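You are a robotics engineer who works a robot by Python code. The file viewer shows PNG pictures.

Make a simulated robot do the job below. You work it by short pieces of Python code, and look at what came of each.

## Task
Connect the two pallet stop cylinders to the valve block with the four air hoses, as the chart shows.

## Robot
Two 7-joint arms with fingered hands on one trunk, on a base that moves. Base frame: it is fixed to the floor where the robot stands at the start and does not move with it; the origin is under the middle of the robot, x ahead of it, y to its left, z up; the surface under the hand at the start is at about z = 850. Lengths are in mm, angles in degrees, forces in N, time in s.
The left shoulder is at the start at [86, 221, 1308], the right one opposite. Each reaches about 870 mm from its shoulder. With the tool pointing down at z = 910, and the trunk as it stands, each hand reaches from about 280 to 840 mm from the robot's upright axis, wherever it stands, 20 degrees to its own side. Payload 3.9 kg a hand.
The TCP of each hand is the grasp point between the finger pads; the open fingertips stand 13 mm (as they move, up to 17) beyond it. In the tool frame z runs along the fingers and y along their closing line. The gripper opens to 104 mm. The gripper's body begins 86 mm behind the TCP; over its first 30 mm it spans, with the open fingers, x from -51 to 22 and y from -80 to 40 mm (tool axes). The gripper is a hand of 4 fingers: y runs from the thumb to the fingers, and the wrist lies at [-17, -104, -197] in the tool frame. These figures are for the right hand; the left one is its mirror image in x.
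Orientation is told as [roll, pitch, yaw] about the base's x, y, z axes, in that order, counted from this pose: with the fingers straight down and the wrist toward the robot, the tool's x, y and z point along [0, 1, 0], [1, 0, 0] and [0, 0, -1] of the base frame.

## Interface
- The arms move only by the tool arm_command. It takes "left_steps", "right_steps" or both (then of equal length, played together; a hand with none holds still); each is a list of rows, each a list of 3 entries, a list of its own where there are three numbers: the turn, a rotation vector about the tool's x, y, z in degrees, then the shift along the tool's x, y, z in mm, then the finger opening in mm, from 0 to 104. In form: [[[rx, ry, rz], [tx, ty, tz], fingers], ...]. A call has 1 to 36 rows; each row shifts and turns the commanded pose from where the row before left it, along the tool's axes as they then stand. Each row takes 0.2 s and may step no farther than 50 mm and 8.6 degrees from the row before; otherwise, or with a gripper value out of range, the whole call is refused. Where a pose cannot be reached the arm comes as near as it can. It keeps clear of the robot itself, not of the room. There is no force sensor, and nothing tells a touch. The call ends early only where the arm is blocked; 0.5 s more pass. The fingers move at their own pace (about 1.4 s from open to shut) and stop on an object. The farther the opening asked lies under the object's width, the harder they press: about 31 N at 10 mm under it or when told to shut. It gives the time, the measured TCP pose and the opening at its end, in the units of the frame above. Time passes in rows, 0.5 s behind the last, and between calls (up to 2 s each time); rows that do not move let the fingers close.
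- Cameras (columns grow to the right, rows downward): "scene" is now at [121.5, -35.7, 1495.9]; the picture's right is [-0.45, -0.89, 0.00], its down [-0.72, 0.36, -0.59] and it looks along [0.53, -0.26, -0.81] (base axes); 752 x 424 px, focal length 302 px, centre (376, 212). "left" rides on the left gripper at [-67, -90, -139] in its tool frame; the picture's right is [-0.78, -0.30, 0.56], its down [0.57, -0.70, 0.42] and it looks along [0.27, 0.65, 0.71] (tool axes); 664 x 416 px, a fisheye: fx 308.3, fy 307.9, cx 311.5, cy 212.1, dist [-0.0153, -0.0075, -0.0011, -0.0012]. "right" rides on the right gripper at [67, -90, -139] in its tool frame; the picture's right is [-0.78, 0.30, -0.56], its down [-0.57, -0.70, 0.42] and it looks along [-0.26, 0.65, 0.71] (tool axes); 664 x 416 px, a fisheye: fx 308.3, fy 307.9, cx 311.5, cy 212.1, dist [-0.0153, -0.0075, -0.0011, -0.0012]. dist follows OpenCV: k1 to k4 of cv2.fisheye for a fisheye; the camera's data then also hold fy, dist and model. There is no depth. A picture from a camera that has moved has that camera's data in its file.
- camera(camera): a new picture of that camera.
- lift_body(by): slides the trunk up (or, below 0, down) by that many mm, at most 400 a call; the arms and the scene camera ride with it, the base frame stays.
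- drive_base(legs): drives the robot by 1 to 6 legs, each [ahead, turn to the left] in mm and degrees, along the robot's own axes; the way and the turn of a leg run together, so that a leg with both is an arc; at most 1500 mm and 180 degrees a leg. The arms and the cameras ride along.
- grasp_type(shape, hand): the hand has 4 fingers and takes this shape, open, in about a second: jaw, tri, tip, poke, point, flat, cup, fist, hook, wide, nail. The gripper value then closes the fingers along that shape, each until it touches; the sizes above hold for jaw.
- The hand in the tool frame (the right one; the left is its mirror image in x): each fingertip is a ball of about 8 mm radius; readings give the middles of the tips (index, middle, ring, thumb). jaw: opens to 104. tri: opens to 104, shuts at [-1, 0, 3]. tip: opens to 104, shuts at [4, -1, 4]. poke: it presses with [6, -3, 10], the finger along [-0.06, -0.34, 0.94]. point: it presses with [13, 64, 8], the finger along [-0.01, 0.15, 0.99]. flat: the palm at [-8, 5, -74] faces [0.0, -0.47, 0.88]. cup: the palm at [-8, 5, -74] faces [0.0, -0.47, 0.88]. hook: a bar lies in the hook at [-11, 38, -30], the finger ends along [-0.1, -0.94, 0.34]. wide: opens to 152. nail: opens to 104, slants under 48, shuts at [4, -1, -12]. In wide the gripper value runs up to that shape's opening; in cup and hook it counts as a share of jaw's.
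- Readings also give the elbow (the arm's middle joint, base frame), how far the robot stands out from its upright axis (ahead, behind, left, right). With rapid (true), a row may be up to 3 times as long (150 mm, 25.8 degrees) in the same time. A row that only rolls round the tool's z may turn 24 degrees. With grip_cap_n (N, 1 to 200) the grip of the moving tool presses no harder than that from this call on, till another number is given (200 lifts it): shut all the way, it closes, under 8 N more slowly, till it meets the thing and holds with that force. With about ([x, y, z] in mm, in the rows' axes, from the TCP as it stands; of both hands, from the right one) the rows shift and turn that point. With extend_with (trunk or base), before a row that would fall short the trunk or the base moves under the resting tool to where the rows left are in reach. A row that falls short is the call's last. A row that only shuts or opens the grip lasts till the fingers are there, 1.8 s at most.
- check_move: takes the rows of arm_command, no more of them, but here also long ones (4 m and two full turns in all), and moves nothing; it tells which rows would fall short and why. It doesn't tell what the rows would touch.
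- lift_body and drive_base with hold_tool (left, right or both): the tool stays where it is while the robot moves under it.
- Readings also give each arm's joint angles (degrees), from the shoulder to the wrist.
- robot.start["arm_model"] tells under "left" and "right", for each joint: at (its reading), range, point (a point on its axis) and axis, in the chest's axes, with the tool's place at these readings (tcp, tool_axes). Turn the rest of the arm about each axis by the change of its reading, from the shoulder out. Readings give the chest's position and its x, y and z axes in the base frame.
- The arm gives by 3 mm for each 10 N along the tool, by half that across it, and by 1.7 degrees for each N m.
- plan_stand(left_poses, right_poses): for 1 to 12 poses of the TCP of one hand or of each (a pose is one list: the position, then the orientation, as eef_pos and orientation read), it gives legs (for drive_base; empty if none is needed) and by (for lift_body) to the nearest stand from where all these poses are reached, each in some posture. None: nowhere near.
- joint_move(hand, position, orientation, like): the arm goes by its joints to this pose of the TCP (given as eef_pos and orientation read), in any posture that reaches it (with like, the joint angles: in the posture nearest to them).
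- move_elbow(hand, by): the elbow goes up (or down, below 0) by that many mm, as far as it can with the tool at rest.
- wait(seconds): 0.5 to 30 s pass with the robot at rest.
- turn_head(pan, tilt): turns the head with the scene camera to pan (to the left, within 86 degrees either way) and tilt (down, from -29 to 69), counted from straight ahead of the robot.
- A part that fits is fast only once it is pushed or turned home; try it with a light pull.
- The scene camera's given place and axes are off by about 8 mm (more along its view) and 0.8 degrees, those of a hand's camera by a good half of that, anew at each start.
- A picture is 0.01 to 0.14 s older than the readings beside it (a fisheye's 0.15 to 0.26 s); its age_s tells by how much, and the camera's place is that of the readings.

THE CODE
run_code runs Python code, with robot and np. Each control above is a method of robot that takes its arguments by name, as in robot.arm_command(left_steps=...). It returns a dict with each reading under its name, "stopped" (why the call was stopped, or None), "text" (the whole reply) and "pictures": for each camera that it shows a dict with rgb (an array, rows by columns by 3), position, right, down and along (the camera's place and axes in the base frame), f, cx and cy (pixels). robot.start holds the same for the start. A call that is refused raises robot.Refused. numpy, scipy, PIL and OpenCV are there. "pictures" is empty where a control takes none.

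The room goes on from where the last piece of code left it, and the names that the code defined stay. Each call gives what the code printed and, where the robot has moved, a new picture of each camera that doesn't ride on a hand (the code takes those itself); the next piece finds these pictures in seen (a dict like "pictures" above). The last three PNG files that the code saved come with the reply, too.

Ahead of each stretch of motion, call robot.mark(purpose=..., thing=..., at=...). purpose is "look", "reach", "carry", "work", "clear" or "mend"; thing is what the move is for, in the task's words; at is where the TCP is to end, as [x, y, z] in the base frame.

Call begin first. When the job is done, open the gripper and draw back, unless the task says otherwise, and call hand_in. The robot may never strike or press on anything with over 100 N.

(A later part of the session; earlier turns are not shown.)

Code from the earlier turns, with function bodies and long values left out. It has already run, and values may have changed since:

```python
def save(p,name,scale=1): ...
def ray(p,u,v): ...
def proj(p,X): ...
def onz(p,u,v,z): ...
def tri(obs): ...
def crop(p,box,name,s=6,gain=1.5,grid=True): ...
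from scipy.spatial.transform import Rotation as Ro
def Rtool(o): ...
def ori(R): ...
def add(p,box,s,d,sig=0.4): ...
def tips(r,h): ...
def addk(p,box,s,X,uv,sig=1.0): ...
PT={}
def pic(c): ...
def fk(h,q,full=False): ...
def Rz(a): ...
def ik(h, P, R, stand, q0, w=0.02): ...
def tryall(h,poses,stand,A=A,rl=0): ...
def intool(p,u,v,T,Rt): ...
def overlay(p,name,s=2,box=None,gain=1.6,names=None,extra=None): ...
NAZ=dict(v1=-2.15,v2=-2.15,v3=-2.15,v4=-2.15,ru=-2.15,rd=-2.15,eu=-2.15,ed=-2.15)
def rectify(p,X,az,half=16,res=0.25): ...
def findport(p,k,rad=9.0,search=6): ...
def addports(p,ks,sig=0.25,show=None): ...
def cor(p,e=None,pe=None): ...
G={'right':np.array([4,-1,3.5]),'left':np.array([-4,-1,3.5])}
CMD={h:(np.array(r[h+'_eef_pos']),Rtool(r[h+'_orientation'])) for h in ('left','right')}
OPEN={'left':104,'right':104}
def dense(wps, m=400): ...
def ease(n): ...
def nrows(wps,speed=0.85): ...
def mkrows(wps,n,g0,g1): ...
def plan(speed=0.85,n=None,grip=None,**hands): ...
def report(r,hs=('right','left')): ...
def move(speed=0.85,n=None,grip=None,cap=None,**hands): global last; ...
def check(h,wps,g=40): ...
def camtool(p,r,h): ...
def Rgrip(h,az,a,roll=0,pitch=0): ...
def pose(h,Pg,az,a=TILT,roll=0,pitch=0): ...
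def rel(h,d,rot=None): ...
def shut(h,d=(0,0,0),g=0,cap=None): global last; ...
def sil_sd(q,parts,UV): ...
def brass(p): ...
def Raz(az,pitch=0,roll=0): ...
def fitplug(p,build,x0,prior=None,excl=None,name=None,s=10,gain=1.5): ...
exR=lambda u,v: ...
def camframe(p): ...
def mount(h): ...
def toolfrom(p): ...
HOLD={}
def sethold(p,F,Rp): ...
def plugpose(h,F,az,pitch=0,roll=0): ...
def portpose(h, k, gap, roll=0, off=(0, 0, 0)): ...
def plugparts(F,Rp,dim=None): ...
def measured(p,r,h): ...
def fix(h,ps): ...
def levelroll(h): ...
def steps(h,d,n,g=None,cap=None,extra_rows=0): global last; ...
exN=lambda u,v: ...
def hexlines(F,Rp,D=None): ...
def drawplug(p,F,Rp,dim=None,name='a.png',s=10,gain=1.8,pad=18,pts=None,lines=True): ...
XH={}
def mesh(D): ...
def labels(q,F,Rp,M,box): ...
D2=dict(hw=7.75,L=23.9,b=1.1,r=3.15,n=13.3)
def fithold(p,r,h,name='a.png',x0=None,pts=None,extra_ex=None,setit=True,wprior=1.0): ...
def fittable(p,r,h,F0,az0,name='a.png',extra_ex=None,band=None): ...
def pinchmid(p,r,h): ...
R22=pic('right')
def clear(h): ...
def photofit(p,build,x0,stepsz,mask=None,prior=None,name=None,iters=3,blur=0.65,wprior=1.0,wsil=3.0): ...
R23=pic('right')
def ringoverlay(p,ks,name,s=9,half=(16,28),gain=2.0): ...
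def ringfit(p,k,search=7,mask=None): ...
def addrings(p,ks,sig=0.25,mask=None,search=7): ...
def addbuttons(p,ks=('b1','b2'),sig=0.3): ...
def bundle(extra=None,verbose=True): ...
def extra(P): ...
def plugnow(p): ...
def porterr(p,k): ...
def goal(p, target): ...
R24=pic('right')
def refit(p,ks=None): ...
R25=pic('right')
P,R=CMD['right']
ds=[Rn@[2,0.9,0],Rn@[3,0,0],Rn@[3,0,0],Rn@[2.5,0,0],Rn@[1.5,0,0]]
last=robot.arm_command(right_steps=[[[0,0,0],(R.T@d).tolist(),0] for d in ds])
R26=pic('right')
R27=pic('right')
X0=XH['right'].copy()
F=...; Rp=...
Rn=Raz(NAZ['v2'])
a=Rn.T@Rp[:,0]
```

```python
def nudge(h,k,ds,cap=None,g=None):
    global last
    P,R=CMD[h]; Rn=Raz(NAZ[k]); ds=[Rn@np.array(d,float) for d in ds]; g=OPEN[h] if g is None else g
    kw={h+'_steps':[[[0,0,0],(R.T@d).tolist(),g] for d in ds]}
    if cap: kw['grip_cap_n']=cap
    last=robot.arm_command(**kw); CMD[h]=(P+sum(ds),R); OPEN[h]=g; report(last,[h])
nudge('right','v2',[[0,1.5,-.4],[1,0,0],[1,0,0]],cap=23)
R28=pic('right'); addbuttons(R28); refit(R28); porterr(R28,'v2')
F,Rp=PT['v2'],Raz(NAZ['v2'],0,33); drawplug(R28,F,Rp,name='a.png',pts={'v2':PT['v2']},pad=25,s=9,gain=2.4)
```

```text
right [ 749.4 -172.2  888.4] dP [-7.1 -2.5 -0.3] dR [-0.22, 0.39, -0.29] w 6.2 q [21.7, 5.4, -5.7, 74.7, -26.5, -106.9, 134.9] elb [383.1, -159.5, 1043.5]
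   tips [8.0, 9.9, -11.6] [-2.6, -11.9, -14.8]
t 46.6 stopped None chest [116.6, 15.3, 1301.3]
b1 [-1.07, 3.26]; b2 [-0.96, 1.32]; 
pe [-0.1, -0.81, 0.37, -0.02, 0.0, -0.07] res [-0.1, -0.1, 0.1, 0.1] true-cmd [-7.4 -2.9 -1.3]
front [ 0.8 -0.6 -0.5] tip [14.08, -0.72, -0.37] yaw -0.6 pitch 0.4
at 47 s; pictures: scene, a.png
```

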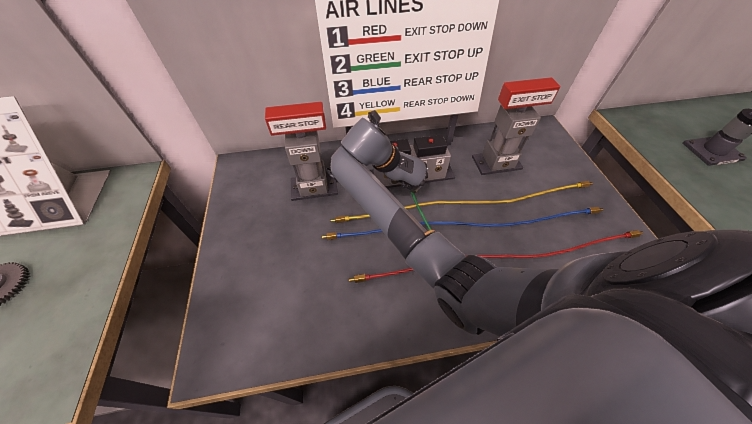

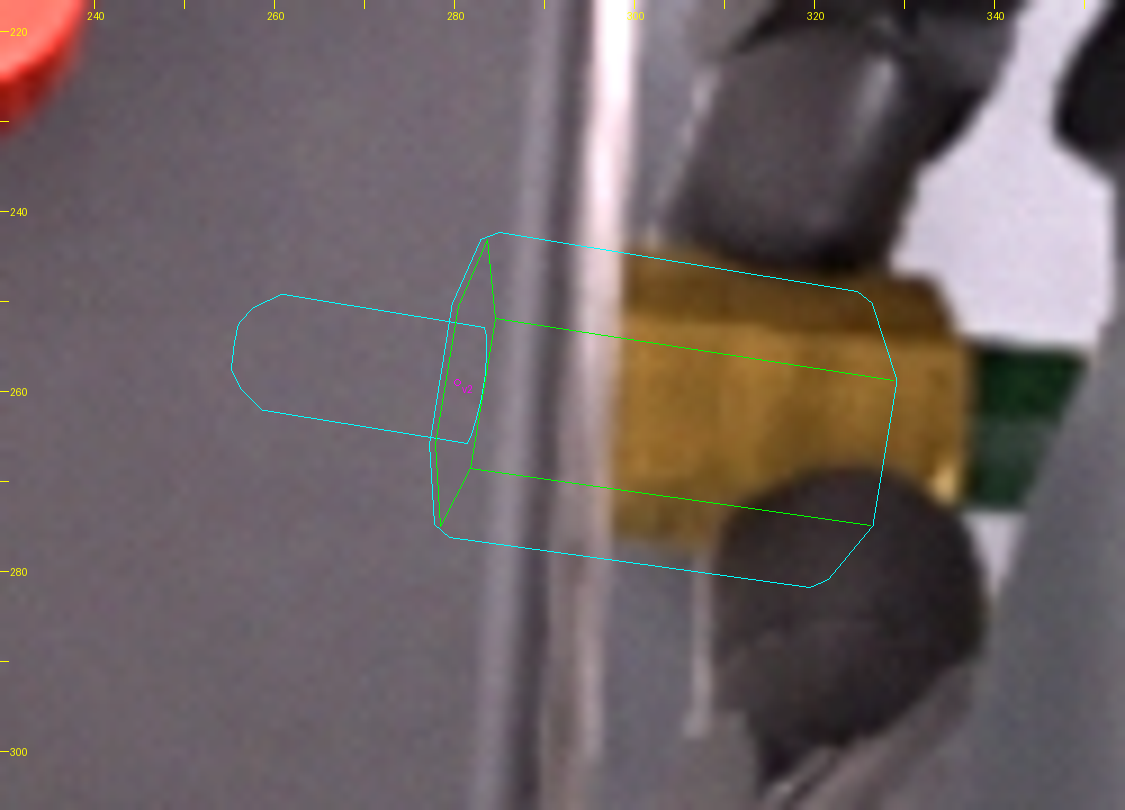

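```python
nudge('right','v2',[[0,1.3,-.2],[0,1.3,-.2],[0,0,0]])
R29=pic('right'); addbuttons(R29); refit(R29); porterr(R29,'v2')
drawplug(R29,PT['v2'],Raz(NAZ['v2'],0,33),name='a.png',pts={'v2':PT['v2']},pad=25,s=9,gain=2.4)
```

```text
right [ 749.6 -171.4  888.4] dP [-7.  -4.3  0.1] dR [-0.25, 0.3, -0.29] w 6.1 q [21.8, 5.3, -5.7, 74.4, -26.7, -106.9, 135.2] elb [383.7, -159.2, 1042.1]
   tips [8.0, 9.9, -11.6] [-2.6, -11.9, -14.8]
t 47.3 stopped None chest [116.6, 14.8, 1301.3]
b1 [-0.35, 1.45]; b2 [-0.13, -0.01]; 
pe [0.0, -0.66, -0.27, 0.02, -0.0, -0.02] res [-0.0, -0.1, 0.0, 0.1] true-cmd [-6.9 -5.1 -1. ]
front [ 1.3 -0.2 -0.5] tip [14.64, -0.38, -0.41] yaw -0.7 pitch 0.5
at 47 s; pictures: scene, a.png
```

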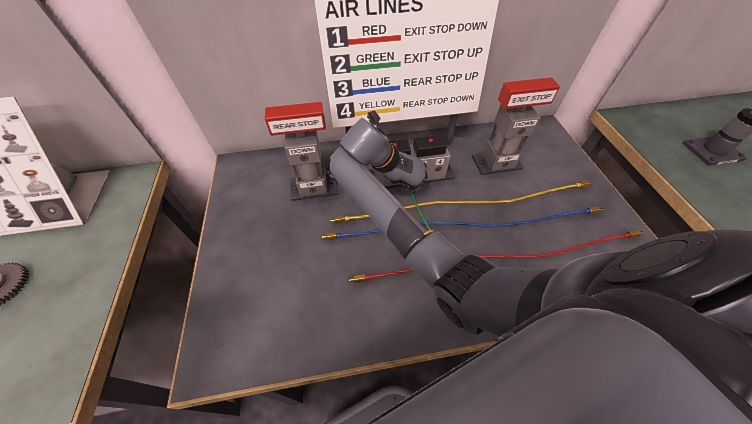

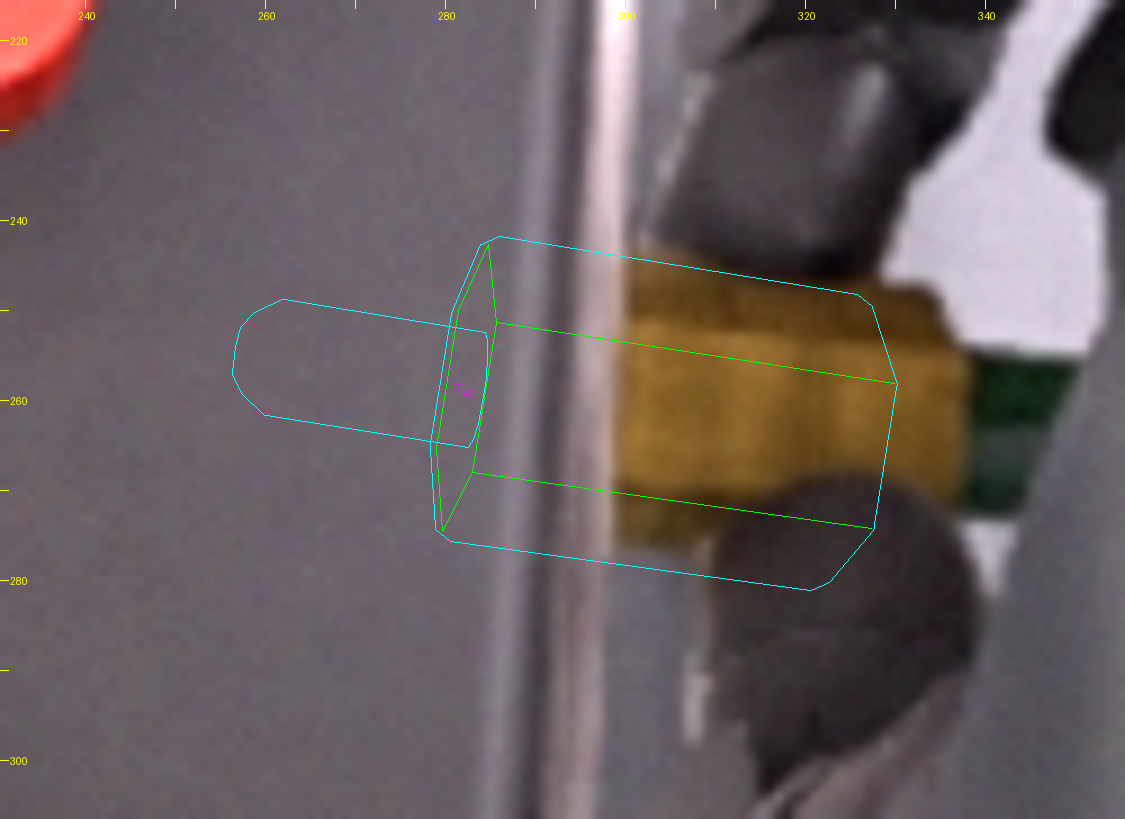

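```python
robot.mark(purpose='work',thing='green hose plug in port 2, light pull',at=(CMD['right'][0]+[-12,-4,0]).tolist())
nudge('right','v2',[[-3,-2,0],[-3,-2,0],[-3,0,0],[-3,0,0]])
R30=pic('right'); addbuttons(R30); refit(R30); porterr(R30,'v2')
drawplug(R30,PT['v2'],Raz(NAZ['v2'],0,33),name='a.png',pts={'v2':PT['v2']},pad=25,s=9,gain=2.4)
```

```text
right [ 745.6 -171.7  888.3] dP [ 1.1 -1.1  0. ] dR [-0.07, 0.23, 0.21] w 6.1 q [20.2, 5.2, -5.8, 76.9, -27.2, -107.1, 134.3] elb [378.6, -160.3, 1040.9]
   tips [8.1, 8.4, -11.1] [-1.6, -13.3, -13.7]
t 48.6 stopped None chest [120.3, 15.2, 1301.2]
b1 [11.94, -0.64]; b2 [7.07, -0.07]; 
pe [3.18, 0.5, -0.41, 0.03, -0.05, 0.03] res [-0.1, -0.0, 0.0, 0.0] true-cmd [ 2.9 -1.1 -1.1]
front [-1.   0.4 -0.6] tip [12.26, 0.34, -0.51] yaw -0.2 pitch 0.5
at 49 s; pictures: scene, a.png
```

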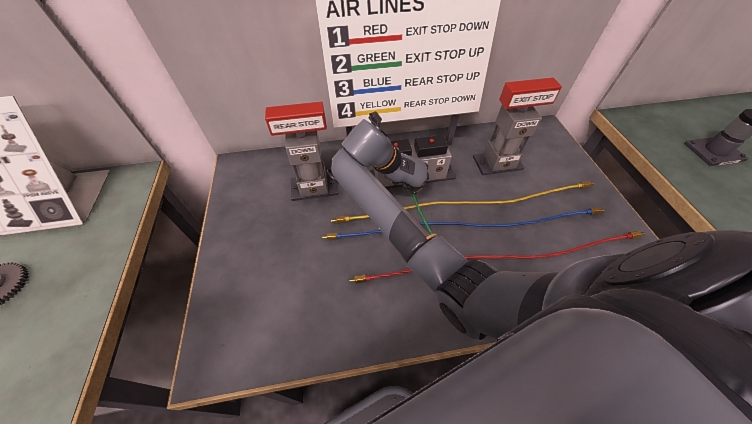

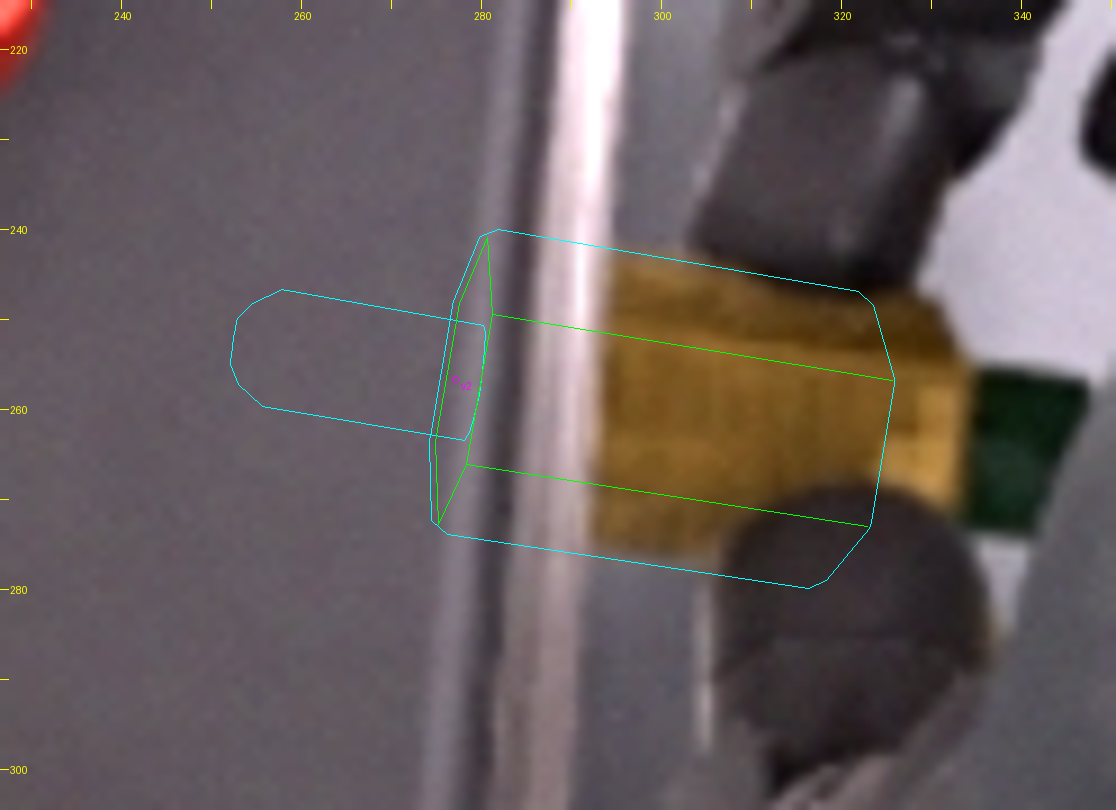

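```python
P,R=CMD['right']; Rn=Raz(NAZ['v2']); d=Rn@[5,0.5,0]
last=robot.arm_command(right_steps=[[[0,0,0],(R.T@d).tolist(),0],[[0,0,0],[0,0,0],0],[[0,0,0],[0,0,0],24]]); CMD['right']=(P+d,R); OPEN['right']=24; report(last,['right'])
R31=pic('right'); addbuttons(R31); refit(R31)
drawplug(R31,PT['v2'],Raz(NAZ['v2'],0,33),name='a.png',pts={'v2':PT['v2']},pad=25,s=9,gain=2.4)
```

```text
right [ 748.4 -169.6  888.6] dP [-1.1  0.7  0.3] dR [-0.16, 0.27, 0.21] w 24.5 q [21.0, 5.2, -5.7, 75.8, -27.0, -106.9, 134.4] elb [379.4, -160.6, 1042.7]
   tips [9.4, 19.7, -11.5] [-0.4, -21.2, -12.5]
t 50.5 stopped None chest [117.8, 16.0, 1299.8]
b1 [-0.99, 1.13]; b2 [-0.06, -1.18]; 
pe [-0.13, -1.18, -1.04, 0.07, 0.0, -0.01] res [0.0, -0.1, -0.0, 0.2] true-cmd [-0.9 -0.6 -0.7]
at 50 s; pictures: scene, a.png
```

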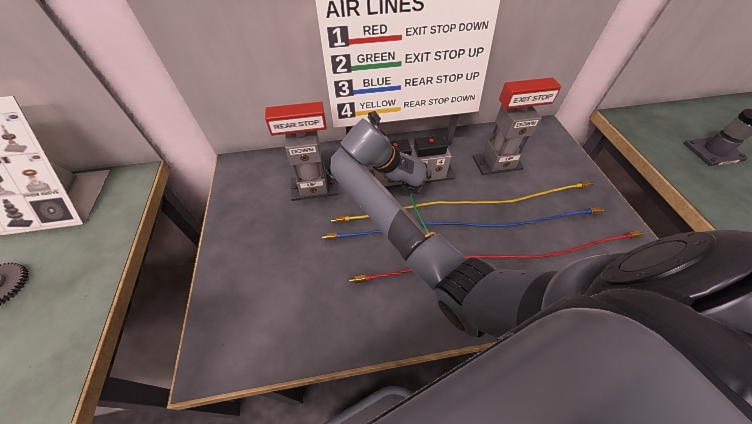

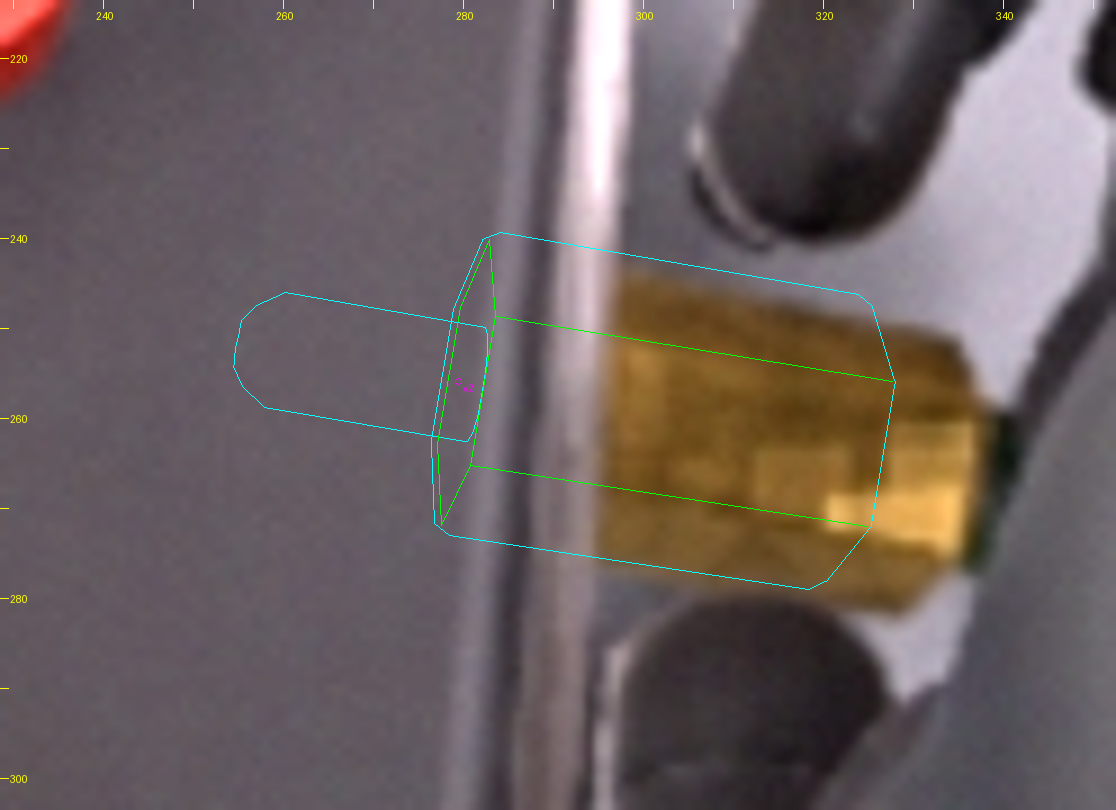

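```python
tg=rel('right',Raz(NAZ['v2'])@[-42,0,8])
robot.mark(purpose='clear',thing='green hose plug in port 2',at=tg[0].tolist())
r=move(right=[tg],n=4)
R32=pic('right'); addbuttons(R32); addrings(R32,['v1','v3','v4']); refit(R32)
drawplug(R32,PT['v2'],Raz(NAZ['v2'],0,33),name='a.png',pts={'v2':PT['v2']},pad=25,s=9,gain=2.4)
crop(R32,(190,215,300,290),'b.png',12,2.6)
```

```text
right [ 706.  -169.9  897.3] dP [-1.5 -1.2  1. ] dR [-0.16, 0.27, 0.21] w 24.6 q [13.6, 4.2, -8.4, 87.1, -29.0, -111.3, 133.6] elb [342.0, -167.6, 1026.8]
   tips [9.4, 19.7, -11.5] [-0.4, -21.2, -12.5]
t 51.8 stopped None chest [117.6, 15.8, 1299.5]
b1 [4.66, 1.21]; b2 [4.13, -0.78]; 
v1 [4.79, 1.56] 0.87 True; v3 [3.92, -0.07] 0.9 True; v4 [3.43, -0.66] 0.82 True; 
pe [2.5, -0.92, -0.91, 0.18, -0.06, -0.05] res [-0.1, 0.0, -0.2, -0.8, 0.0, -0.6, -0.1, 0.4, 0.2, 1.1] true-cmd [-1.  -0.5 -0.2]
at 52 s; pictures: scene, a.png, b.png
```

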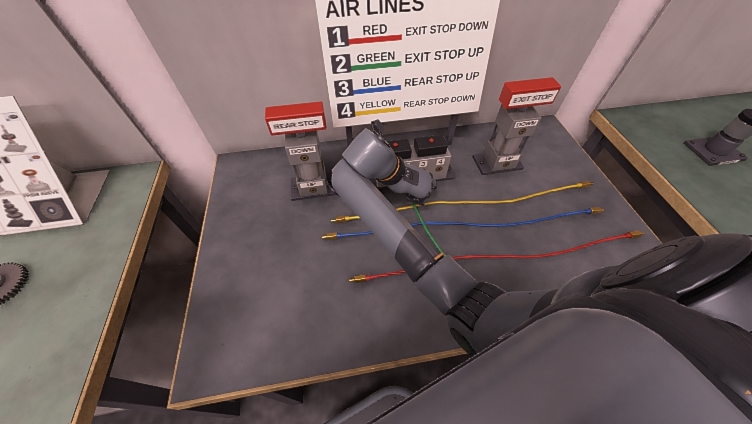

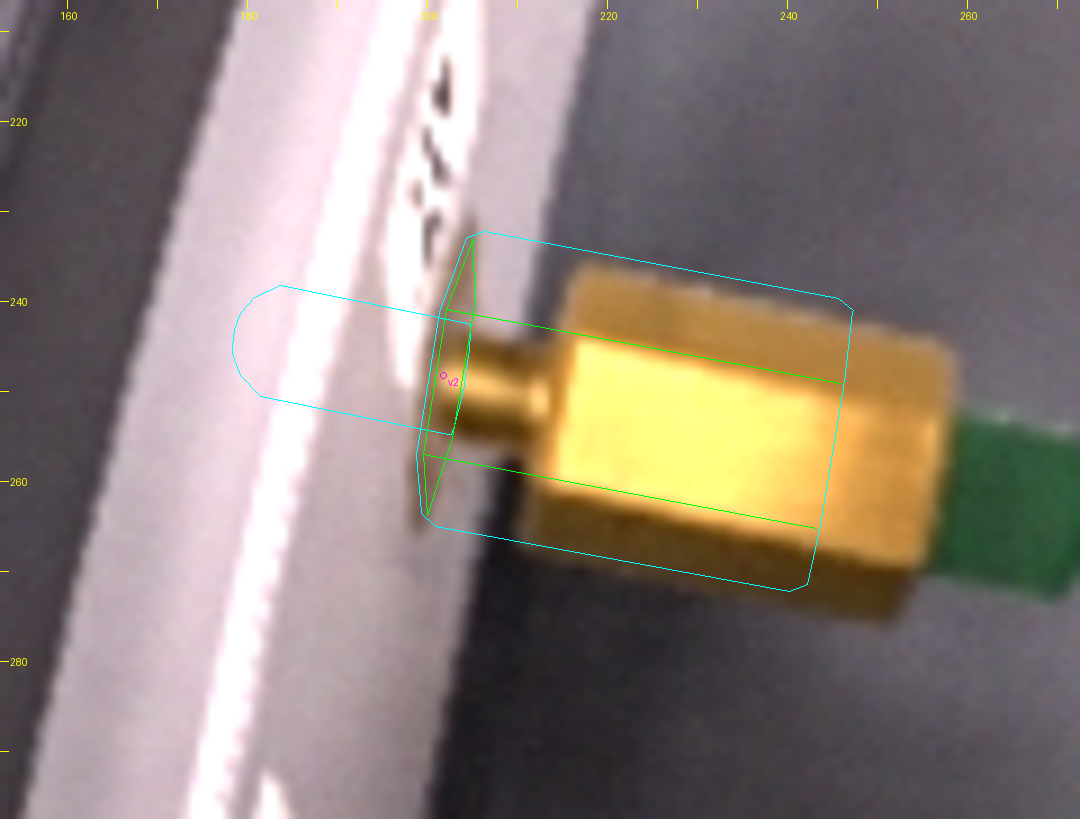

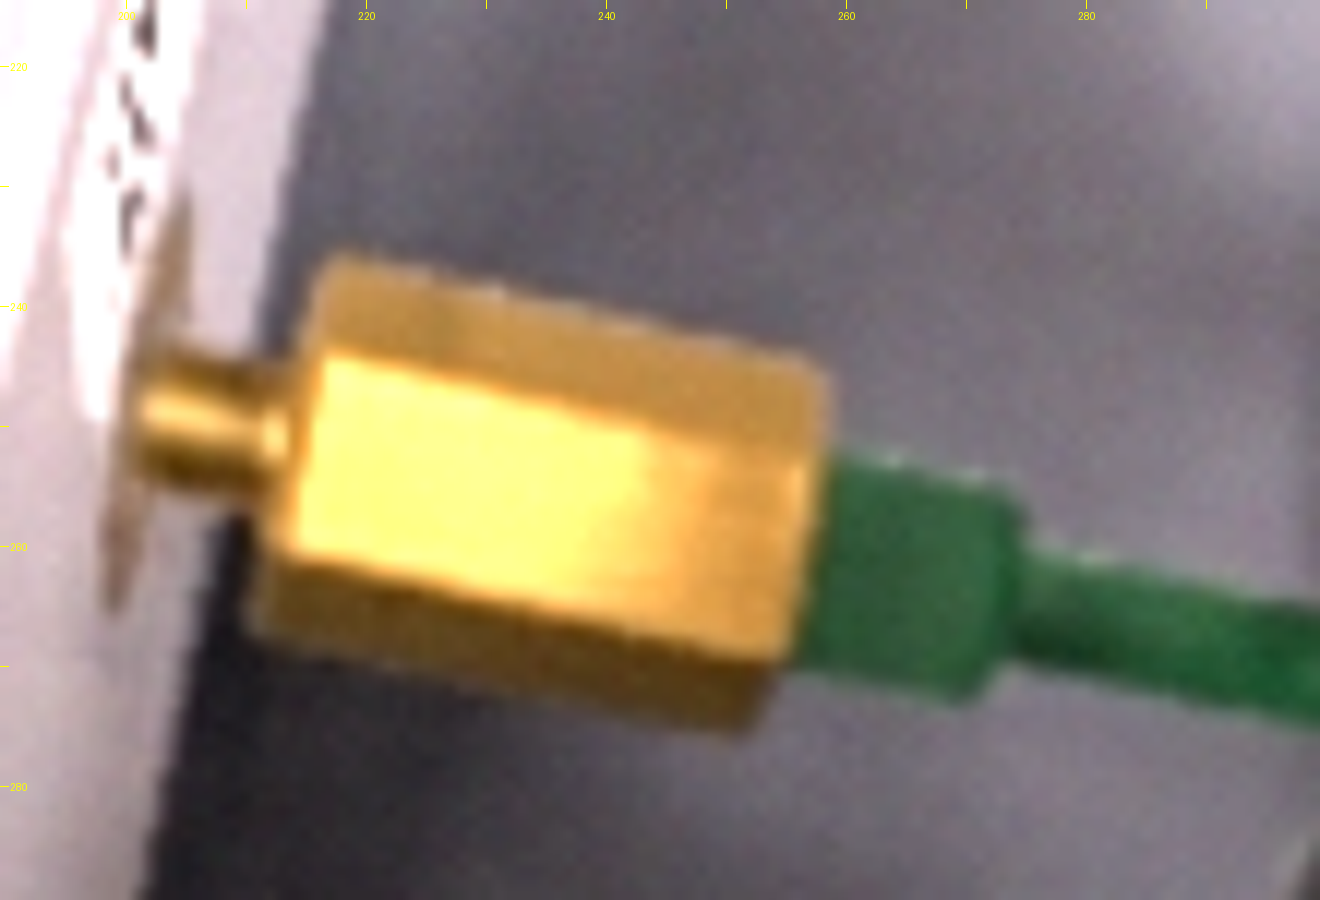

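```python
def fitport(p,k,x0=(-5,0,0,0,0,33),mask=None,name='a.png'):
    Rn=Raz(NAZ[k]); q=cor(p); uc=proj(q,PT[k]); ax=proj(q,PT[k]-Rn[:,0]*5)-uc; ax/=np.linalg.norm(ax)
    m=lambda u,v:(((u-uc[0])*ax[0]+(v-uc[1])*ax[1])<3.5)|(mask(u,v) if mask else False)
    b=lambda x:(PT[k]+Rn@x[:3],Rn@Raz(*x[3:6]),D2)
    def prior(x):
        F,Rp,_=b(x); c=Rn.T@(F-Rp[:,0]*x[0]-PT[k]); return [c[1]/.4,c[2]/.4]
    x,e,sd=photofit(p,b,x0,[.2,.2,.3,.7,1,1.5],mask=m,prior=prior,wprior=2)
    print(k,'gap/y/z/yaw/pitch/roll',np.round(x,2).tolist(),round(e,3),np.round(sd,2).tolist())
    if name: drawplug(p,*b(x)[:2],name=name,pts={k:PT[k]},gain=2.2)
    return x
x=fitport(R32,'v2',(-6,0,0,0,2,33))
x=fitport(R31,'v2',(-5,0,0,0,2,33),mask=lambda u,v:(u<300)|(v>279),name='b.png')
```

```text
v2 gap/y/z/yaw/pitch/roll [-6.44, 0.04, -1.11, 1.64, 8.83, 31.46] 0.195 [0.04, 0.08, 0.17, 0.28, 0.52, 0.45]
v2 gap/y/z/yaw/pitch/roll [-8.97, -0.51, -2.7, 5.15, 15.69, 27.36] 0.235 [0.22, 0.13, 0.24, 0.56, 0.85, 0.87]
at 52 s; pictures: a.png, b.png
```

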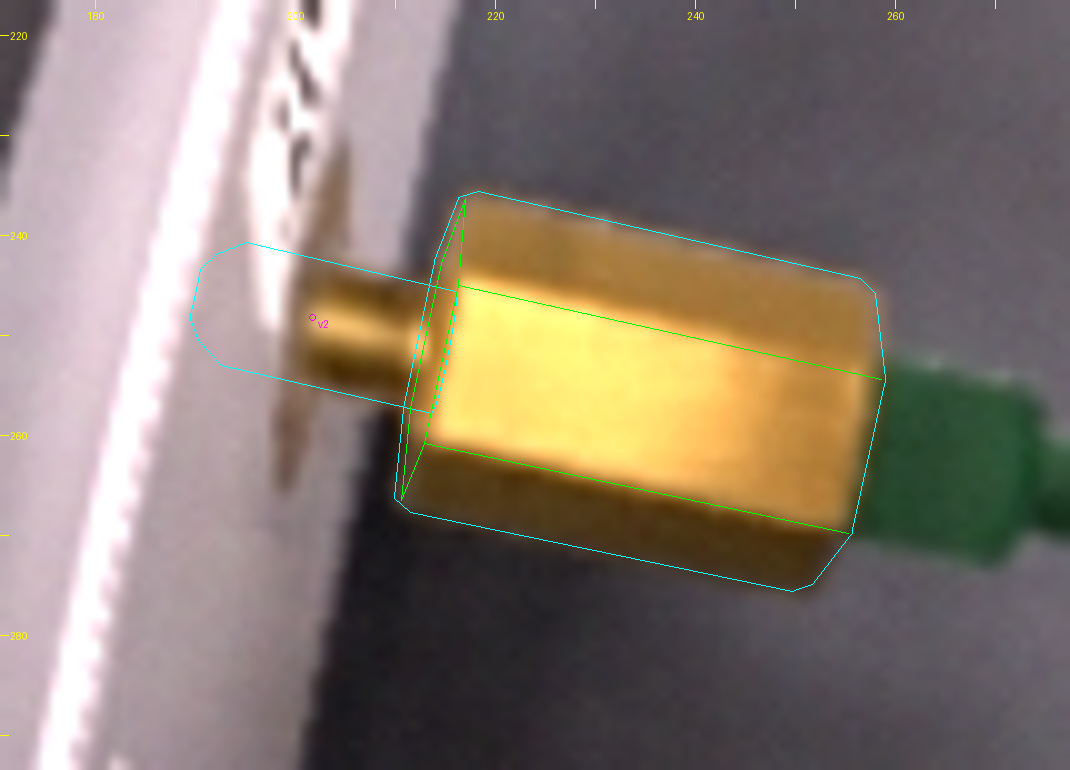

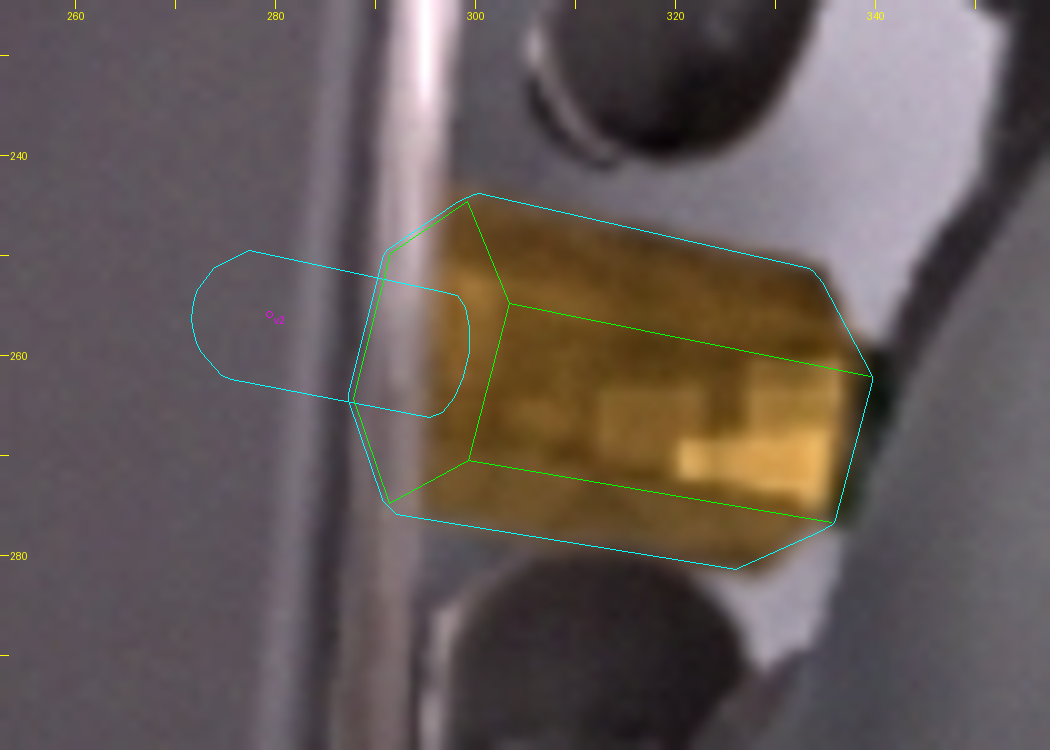

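```python
def settle(h,t=0.5):
    global last
    last=robot.wait(seconds=t); report(last,[h]); print('   chest x-axis',np.round(last['chest axes'][0],4).tolist()); return pic(h)
R33=settle('right'); addbuttons(R33); addrings(R33,['v1','v3','v4']); refit(R33)
x=fitport(R33,'v2',(-6.4,0,-1,1.5,8,32))
Rn=Raz(NAZ['v2']); uc=proj(cor(R33),PT['v2'])
x,e,sd=photofit(R33,lambda x:(PT['v2']+Rn@x[:3],Rn@Raz(*x[3:6]),D2),x,[.2,.2,.3,.7,1,1.5],mask=lambda u,v:u<uc[0]+4-(v-uc[1])*.2)
print('free',np.round(x,2).tolist(),np.round(sd,2).tolist())
crop(R33,(130,60,450,400),'b.png',4,2)
```

```text
right [ 705.2 -169.8  897.1] dP [-2.3 -1.1  0.8] dR [-0.16, 0.27, 0.11] w 24.6 q [13.5, 4.3, -8.3, 87.2, -29.0, -111.3, 133.5] elb [342.0, -167.6, 1026.8]
   tips [9.4, 19.7, -11.5] [-0.4, -21.2, -12.5]
t 52.3 stopped None chest [117.7, 15.8, 1299.4]
   chest x-axis [0.965, 0.2621, -0.0001]
b1 [0.93, -0.84]; b2 [0.49, -0.55]; 
v1 [0.64, -0.1] 0.87 True; v3 [0.61, -0.86] 0.94 True; v4 [0.36, -1.2] 0.85 True; 
pe [0.54, 0.03, -0.34, 0.09, 0.03, -0.09] res [-0.7, 0.3, 0.3, -1.3, 0.6, -1.3, -0.4, 0.5, 0.2, 1.8] true-cmd [-2.2 -1.3 -0. ]
v2 gap/y/z/yaw/pitch/roll [-6.44, -0.09, -1.11, 1.65, 8.97, 31.37] 0.197 [0.05, 0.08, 0.17, 0.29, 0.55, 0.46]
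free [-6.45, -0.23, -1.49, 1.73, 8.95, 31.41] [0.05, 0.15, 0.34, 0.3, 0.57, 0.48]
at 52 s; pictures: scene, a.png, b.png
```

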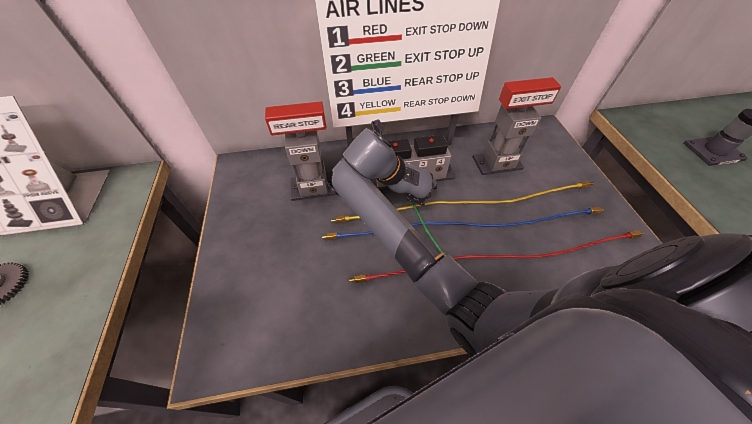

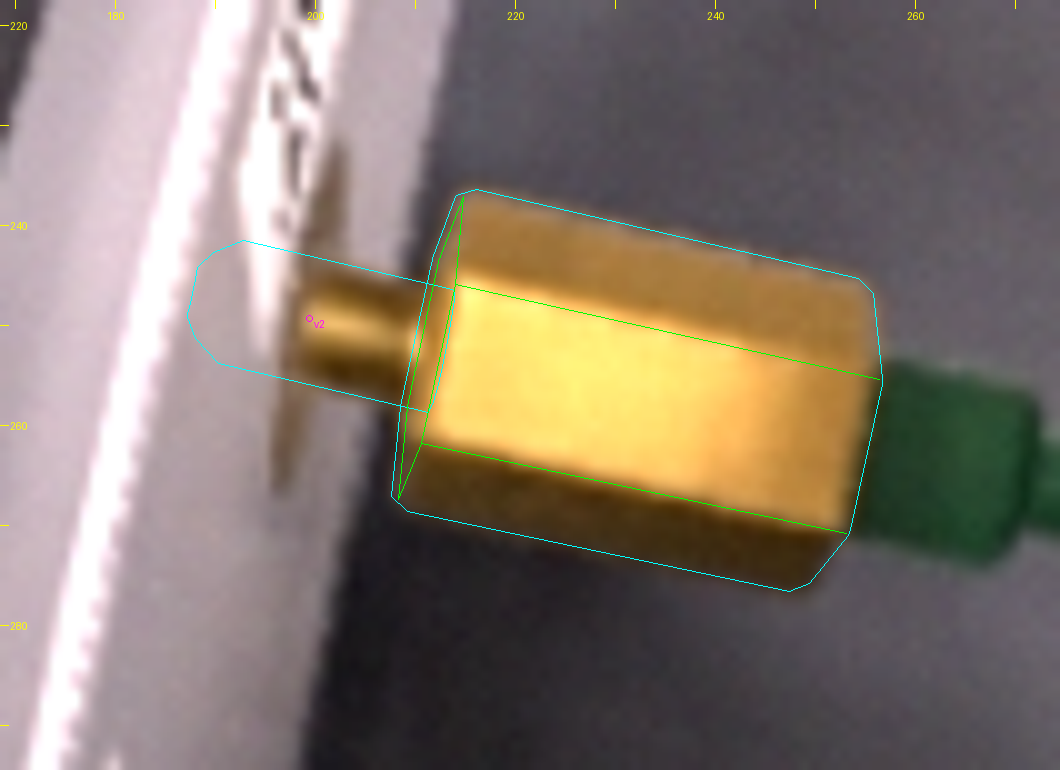

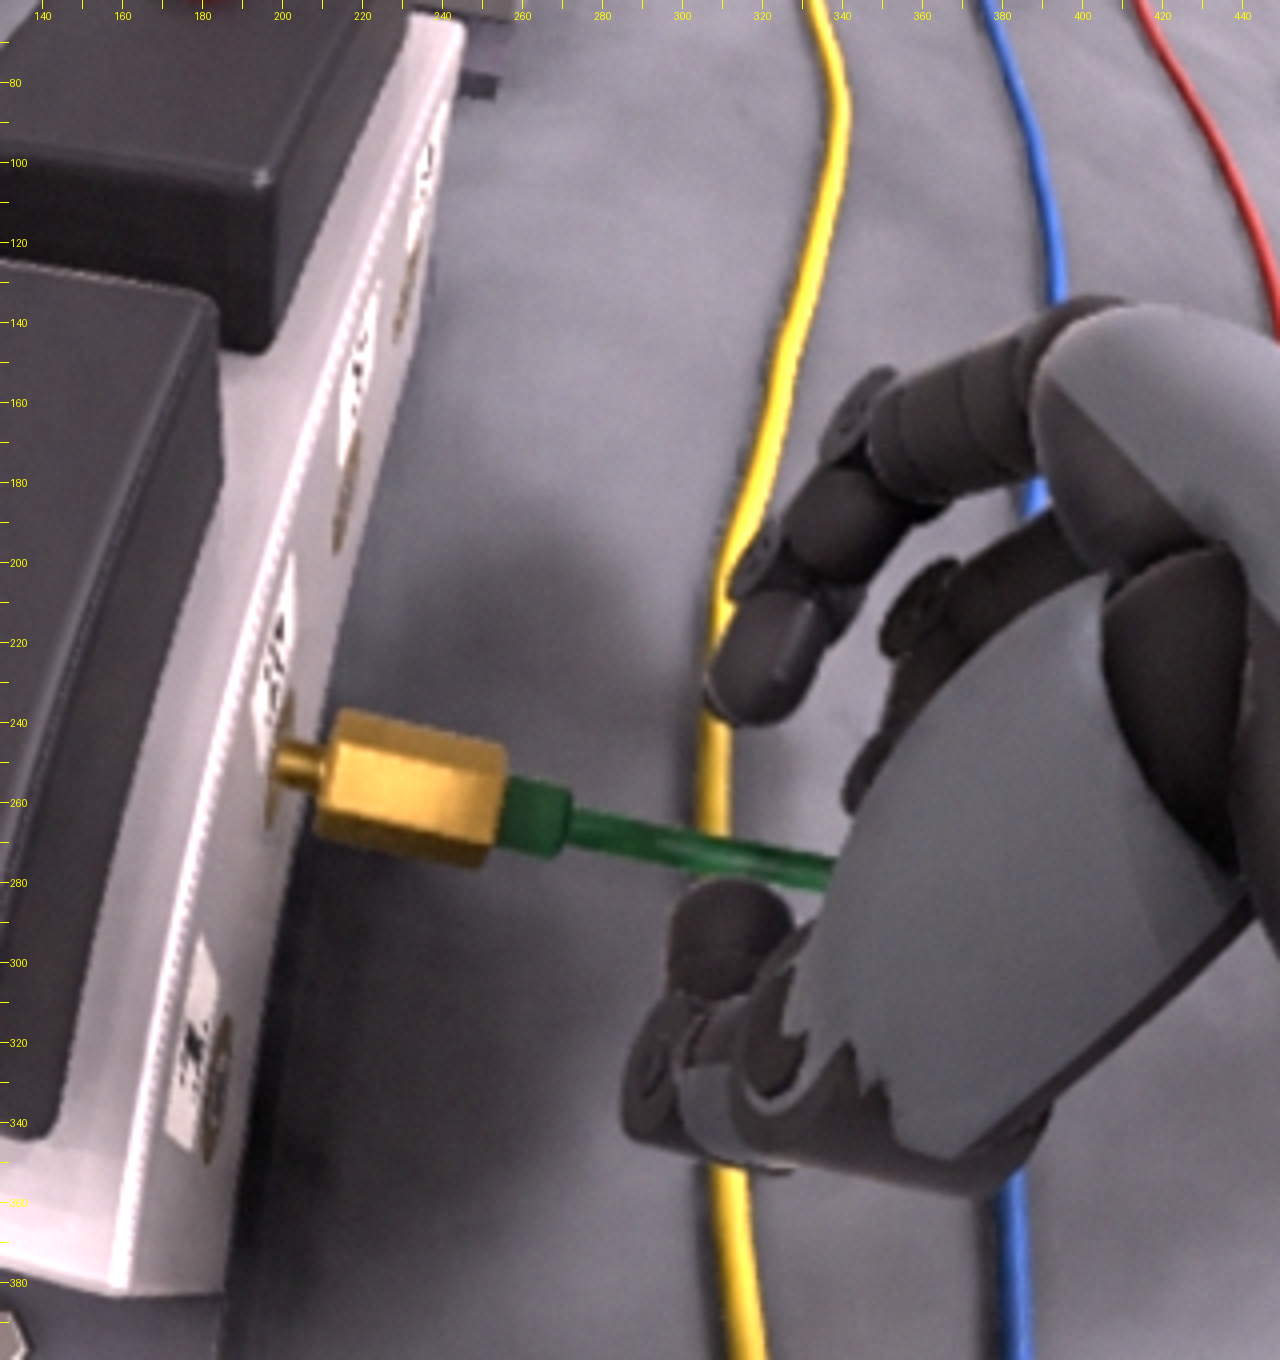

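```python
xp=x.copy()
rr=dict(right_fingertips=[[8.0,8.7,-11.7],0,0,[-0.9,-16.1,-12.2]])
rr['right_fingertips'][1]=rr['right_fingertips'][2]=[0,0,0]
for p in (R22,R23,R24):
    _=fithold(p,rr,'right',name=None,x0=X0*[1,1,1,1,1,0]+[0,0,0,0,0,33],setit=False,wprior=0.01)
```

```text
hold [19.12, 0.49, -0.99, 3.25, 4.31, 42.14] 0.187 prior [0.57, -1.37] sd [0.05, 0.12, 0.25, 0.18, 0.3, 0.36]
hold [19.69, 0.25, -0.12, 1.76, 3.64, 36.78] 0.198 prior [0.1, -0.95] sd [0.06, 0.15, 0.32, 0.31, 0.53, 1.0]
hold [19.74, 0.42, 0.14, 1.53, 3.67, 45.96] 0.207 prior [-0.41, -0.85] sd [0.06, 0.15, 0.32, 0.35, 0.63, 0.71]
at 52 s; pictures: none, as the robot has not moved
```

```python
PSI=18.0
Rn=Raz(NAZ['v2']); Fp=PT['v2']+Rn@[-6.45,-0.15,-1.3]; azp=NAZ['v2']+1.7; Rp=Raz(azp,8.9)
G['right']=np.array([3.7,-2.6,-12.0]); G['left']=np.array([-3.7,-2.6,-12.0])
tgt=pose('right',Fp-Rp[:,0]*19.5+[0,0,0.3],azp,24,0,8.9)
tg=goal(R33,tgt)
robot.mark(purpose='mend',thing='green hose plug in port 2 (grip to press it home)',at=tg[0].tolist())
mid=((CMD['right'][0]+tg[0])/2+[0,0,3],tg[1])
check('right',[mid,tg],26)
r=move(right=[mid,tg],n=6,grip={'right':27})
R34=settle('right'); addbuttons(R34); addrings(R34,['v1','v3','v4']); refit(R34)
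x=fitport(R34,'v2',xp,mask=lambda u,v:(u>335)|((v>278)&(u>295))|((v<241)&(u>303)))
print(Rn.T@(pinchmid(R34,last,'right')-PT['v2']))
```

```text
every row is in reach
right fingertips at the last pose, as now bent (base frame): [[742.0, -192.0, 894.0], [714.0, -164.0, 916.0], [695.0, -155.0, 913.0], [745.0, -151.0, 897.0]]
right [ 745.8 -170.3  882.9] dP [-2.4 -0.  -0.3] dR [0.02, 0.07, -0.1] w 26.2 q [10.4, 5.4, -9.9, 85.2, -32.3, -94.6, 143.7] elb [332.1, -179.9, 1023.0]
   tips [9.3, 20.3, -12.3] [-0.3, -21.7, -13.3]
t 53.9 stopped None chest [117.6, 15.7, 1299.9]
right [ 746.2 -170.2  882.8] dP [-2.   0.1 -0.4] dR [0.12, 0.04, -0.1] w 26.2 q [10.4, 5.4, -9.9, 85.3, -32.3, -94.6, 143.7] elb [332.1, -179.9, 1023.0]
   tips [9.3, 20.3, -12.3] [-0.3, -21.7, -13.3]
t 54.5 stopped None chest [118.0, 15.7, 1299.9]
   chest x-axis [0.9651, 0.262, 0.0006]
b1 [3.01, 1.65]; b2 [2.19, -0.47]; 
v1 [3.35, 1.61] 0.92 True; v3 [2.6, -0.08] 0.94 True; v4 [1.93, -0.04] 0.93 True; 
pe [1.77, -0.87, -0.45, 0.11, -0.03, -0.11] res [-0.4, -0.1, 0.1, -0.2, 0.3, -0.6, -0.5, 1.4, 0.5, -0.2] true-cmd [-1.4 -0.5 -1. ]
v2 gap/y/z/yaw/pitch/roll [-6.33, 0.31, -1.34, -0.59, 10.12, 41.16] 0.313 [0.04, 0.08, 0.16, 0.26, 0.4, 0.42]
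[-25.3  -2.   -4.3]
at 55 s; pictures: scene, a.png
```

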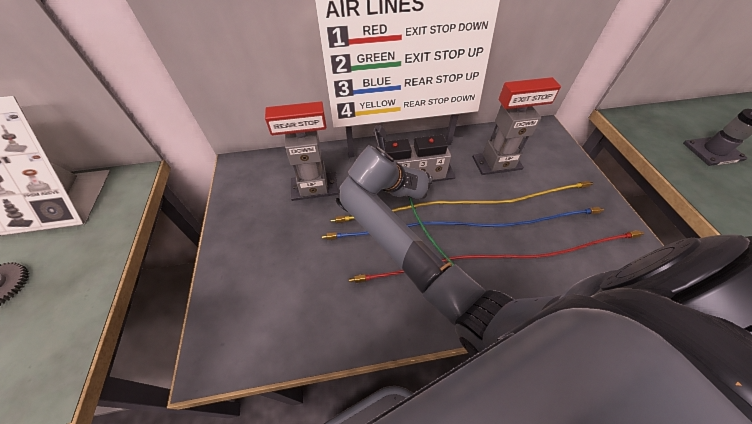

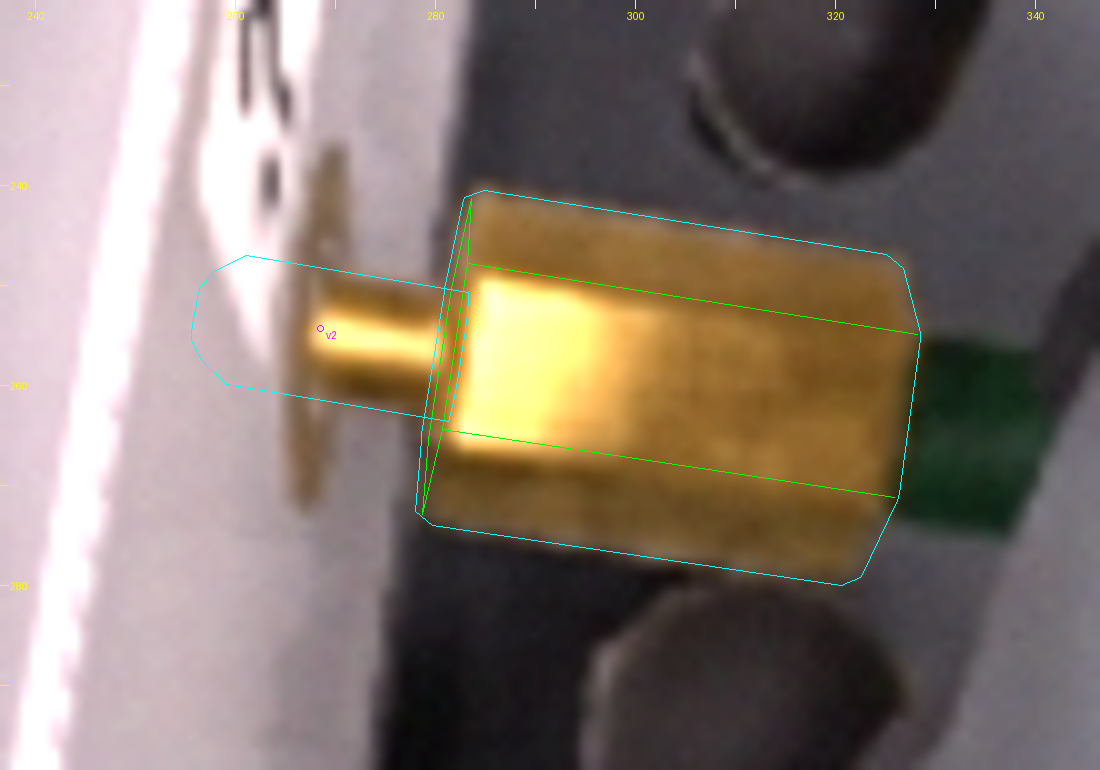

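```python
def about(h,C,rotv,d=(0,0,0)):
    P,R=CMD[h]; Q=Ro.from_rotvec(np.radians(rotv)).as_matrix(); C=np.array(C,float)
    return (C+Q@(P-C)+np.array(d,float),Q@R)
TILT=24
C=PT['v2']+Rn@[3.5,0,0]+(CMD['right'][0]-toolfrom(R34)[0])
tg=about('right',C,Rn[:,1]*9.0)
rows=[[[0,0,0],[0,0,0],0],[[0,0,0],[0,0,0],0]]+mkrows([CMD['right'],tg],4,0,0)
robot.mark(purpose='work',thing='green hose plug into valve port 2',at=tg[0].tolist())
last=robot.arm_command(right_steps=rows,grip_cap_n=16); CMD['right']=tg; OPEN['right']=0
R35=settle('right'); addbuttons(R35); addrings(R35,['v1','v3','v4']); refit(R35)
fm=lambda u,v:(u>335)|(np.hypot(u-315,v-287)<18)|((np.hypot(u-317,v-241)<15)&(v<247))
x=fitport(R35,'v2',(-6.3,0,0,0,0,33),mask=fm)
print(Rn.T@(pinchmid(R35,last,'right')-PT['v2']))
```

```text
right [ 745.5 -171.7  886.6] dP [-0.3 -1.5 -0.8] dR [0.1, 0.23, 0.15] w 6.9 q [15.4, 6.1, -8.2, 82.5, -27.5, -102.2, 137.3] elb [355.5, -174.7, 1029.5]
   tips [7.9, 9.6, -11.3] [-1.4, -15.0, -13.7]
t 57.9 stopped None chest [120.1, 15.3, 1300.6]
   chest x-axis [0.9651, 0.262, 0.0001]
b1 [2.13, 1.97]; b2 [0.85, 1.22]; 
code49:16: RuntimeWarning: Mean of empty slice.
  a=t[w]-t[w].mean(); b=f[w]-f[w].mean(); return -(a@b)/np.sqrt((a@a)*(b@b)+1e-12)
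numpy/_core/_methods.py:144: RuntimeWarning: invalid value encountered in divide
  ret = ret.dtype.type(ret / rcount)
numpy/_core/_methods.py:144: RuntimeWarning: invalid value encountered in scalar divide
  ret = ret.dtype.type(ret / rcount)
v1 [3.25, -7.59] 0.65 False; v3 [-7.0, -7.0] 0.0 False; v4 [-7.0, -7.0] 0.0 False; 
pe [0.63, -0.22, 0.54, 0.0, -0.02, -0.06] res [-0.1, -0.0, 0.2, 0.1] true-cmd [-0.9 -1.5 -1.7]
v2 gap/y/z/yaw/pitch/roll [-7.08, -0.19, -0.2, 0.33, 0.89, 27.6] 0.167 [0.05, 0.09, 0.19, 0.41, 0.69, 0.83]
[-25.5  -0.7  -0.8]
at 58 s; pictures: scene, a.png
```

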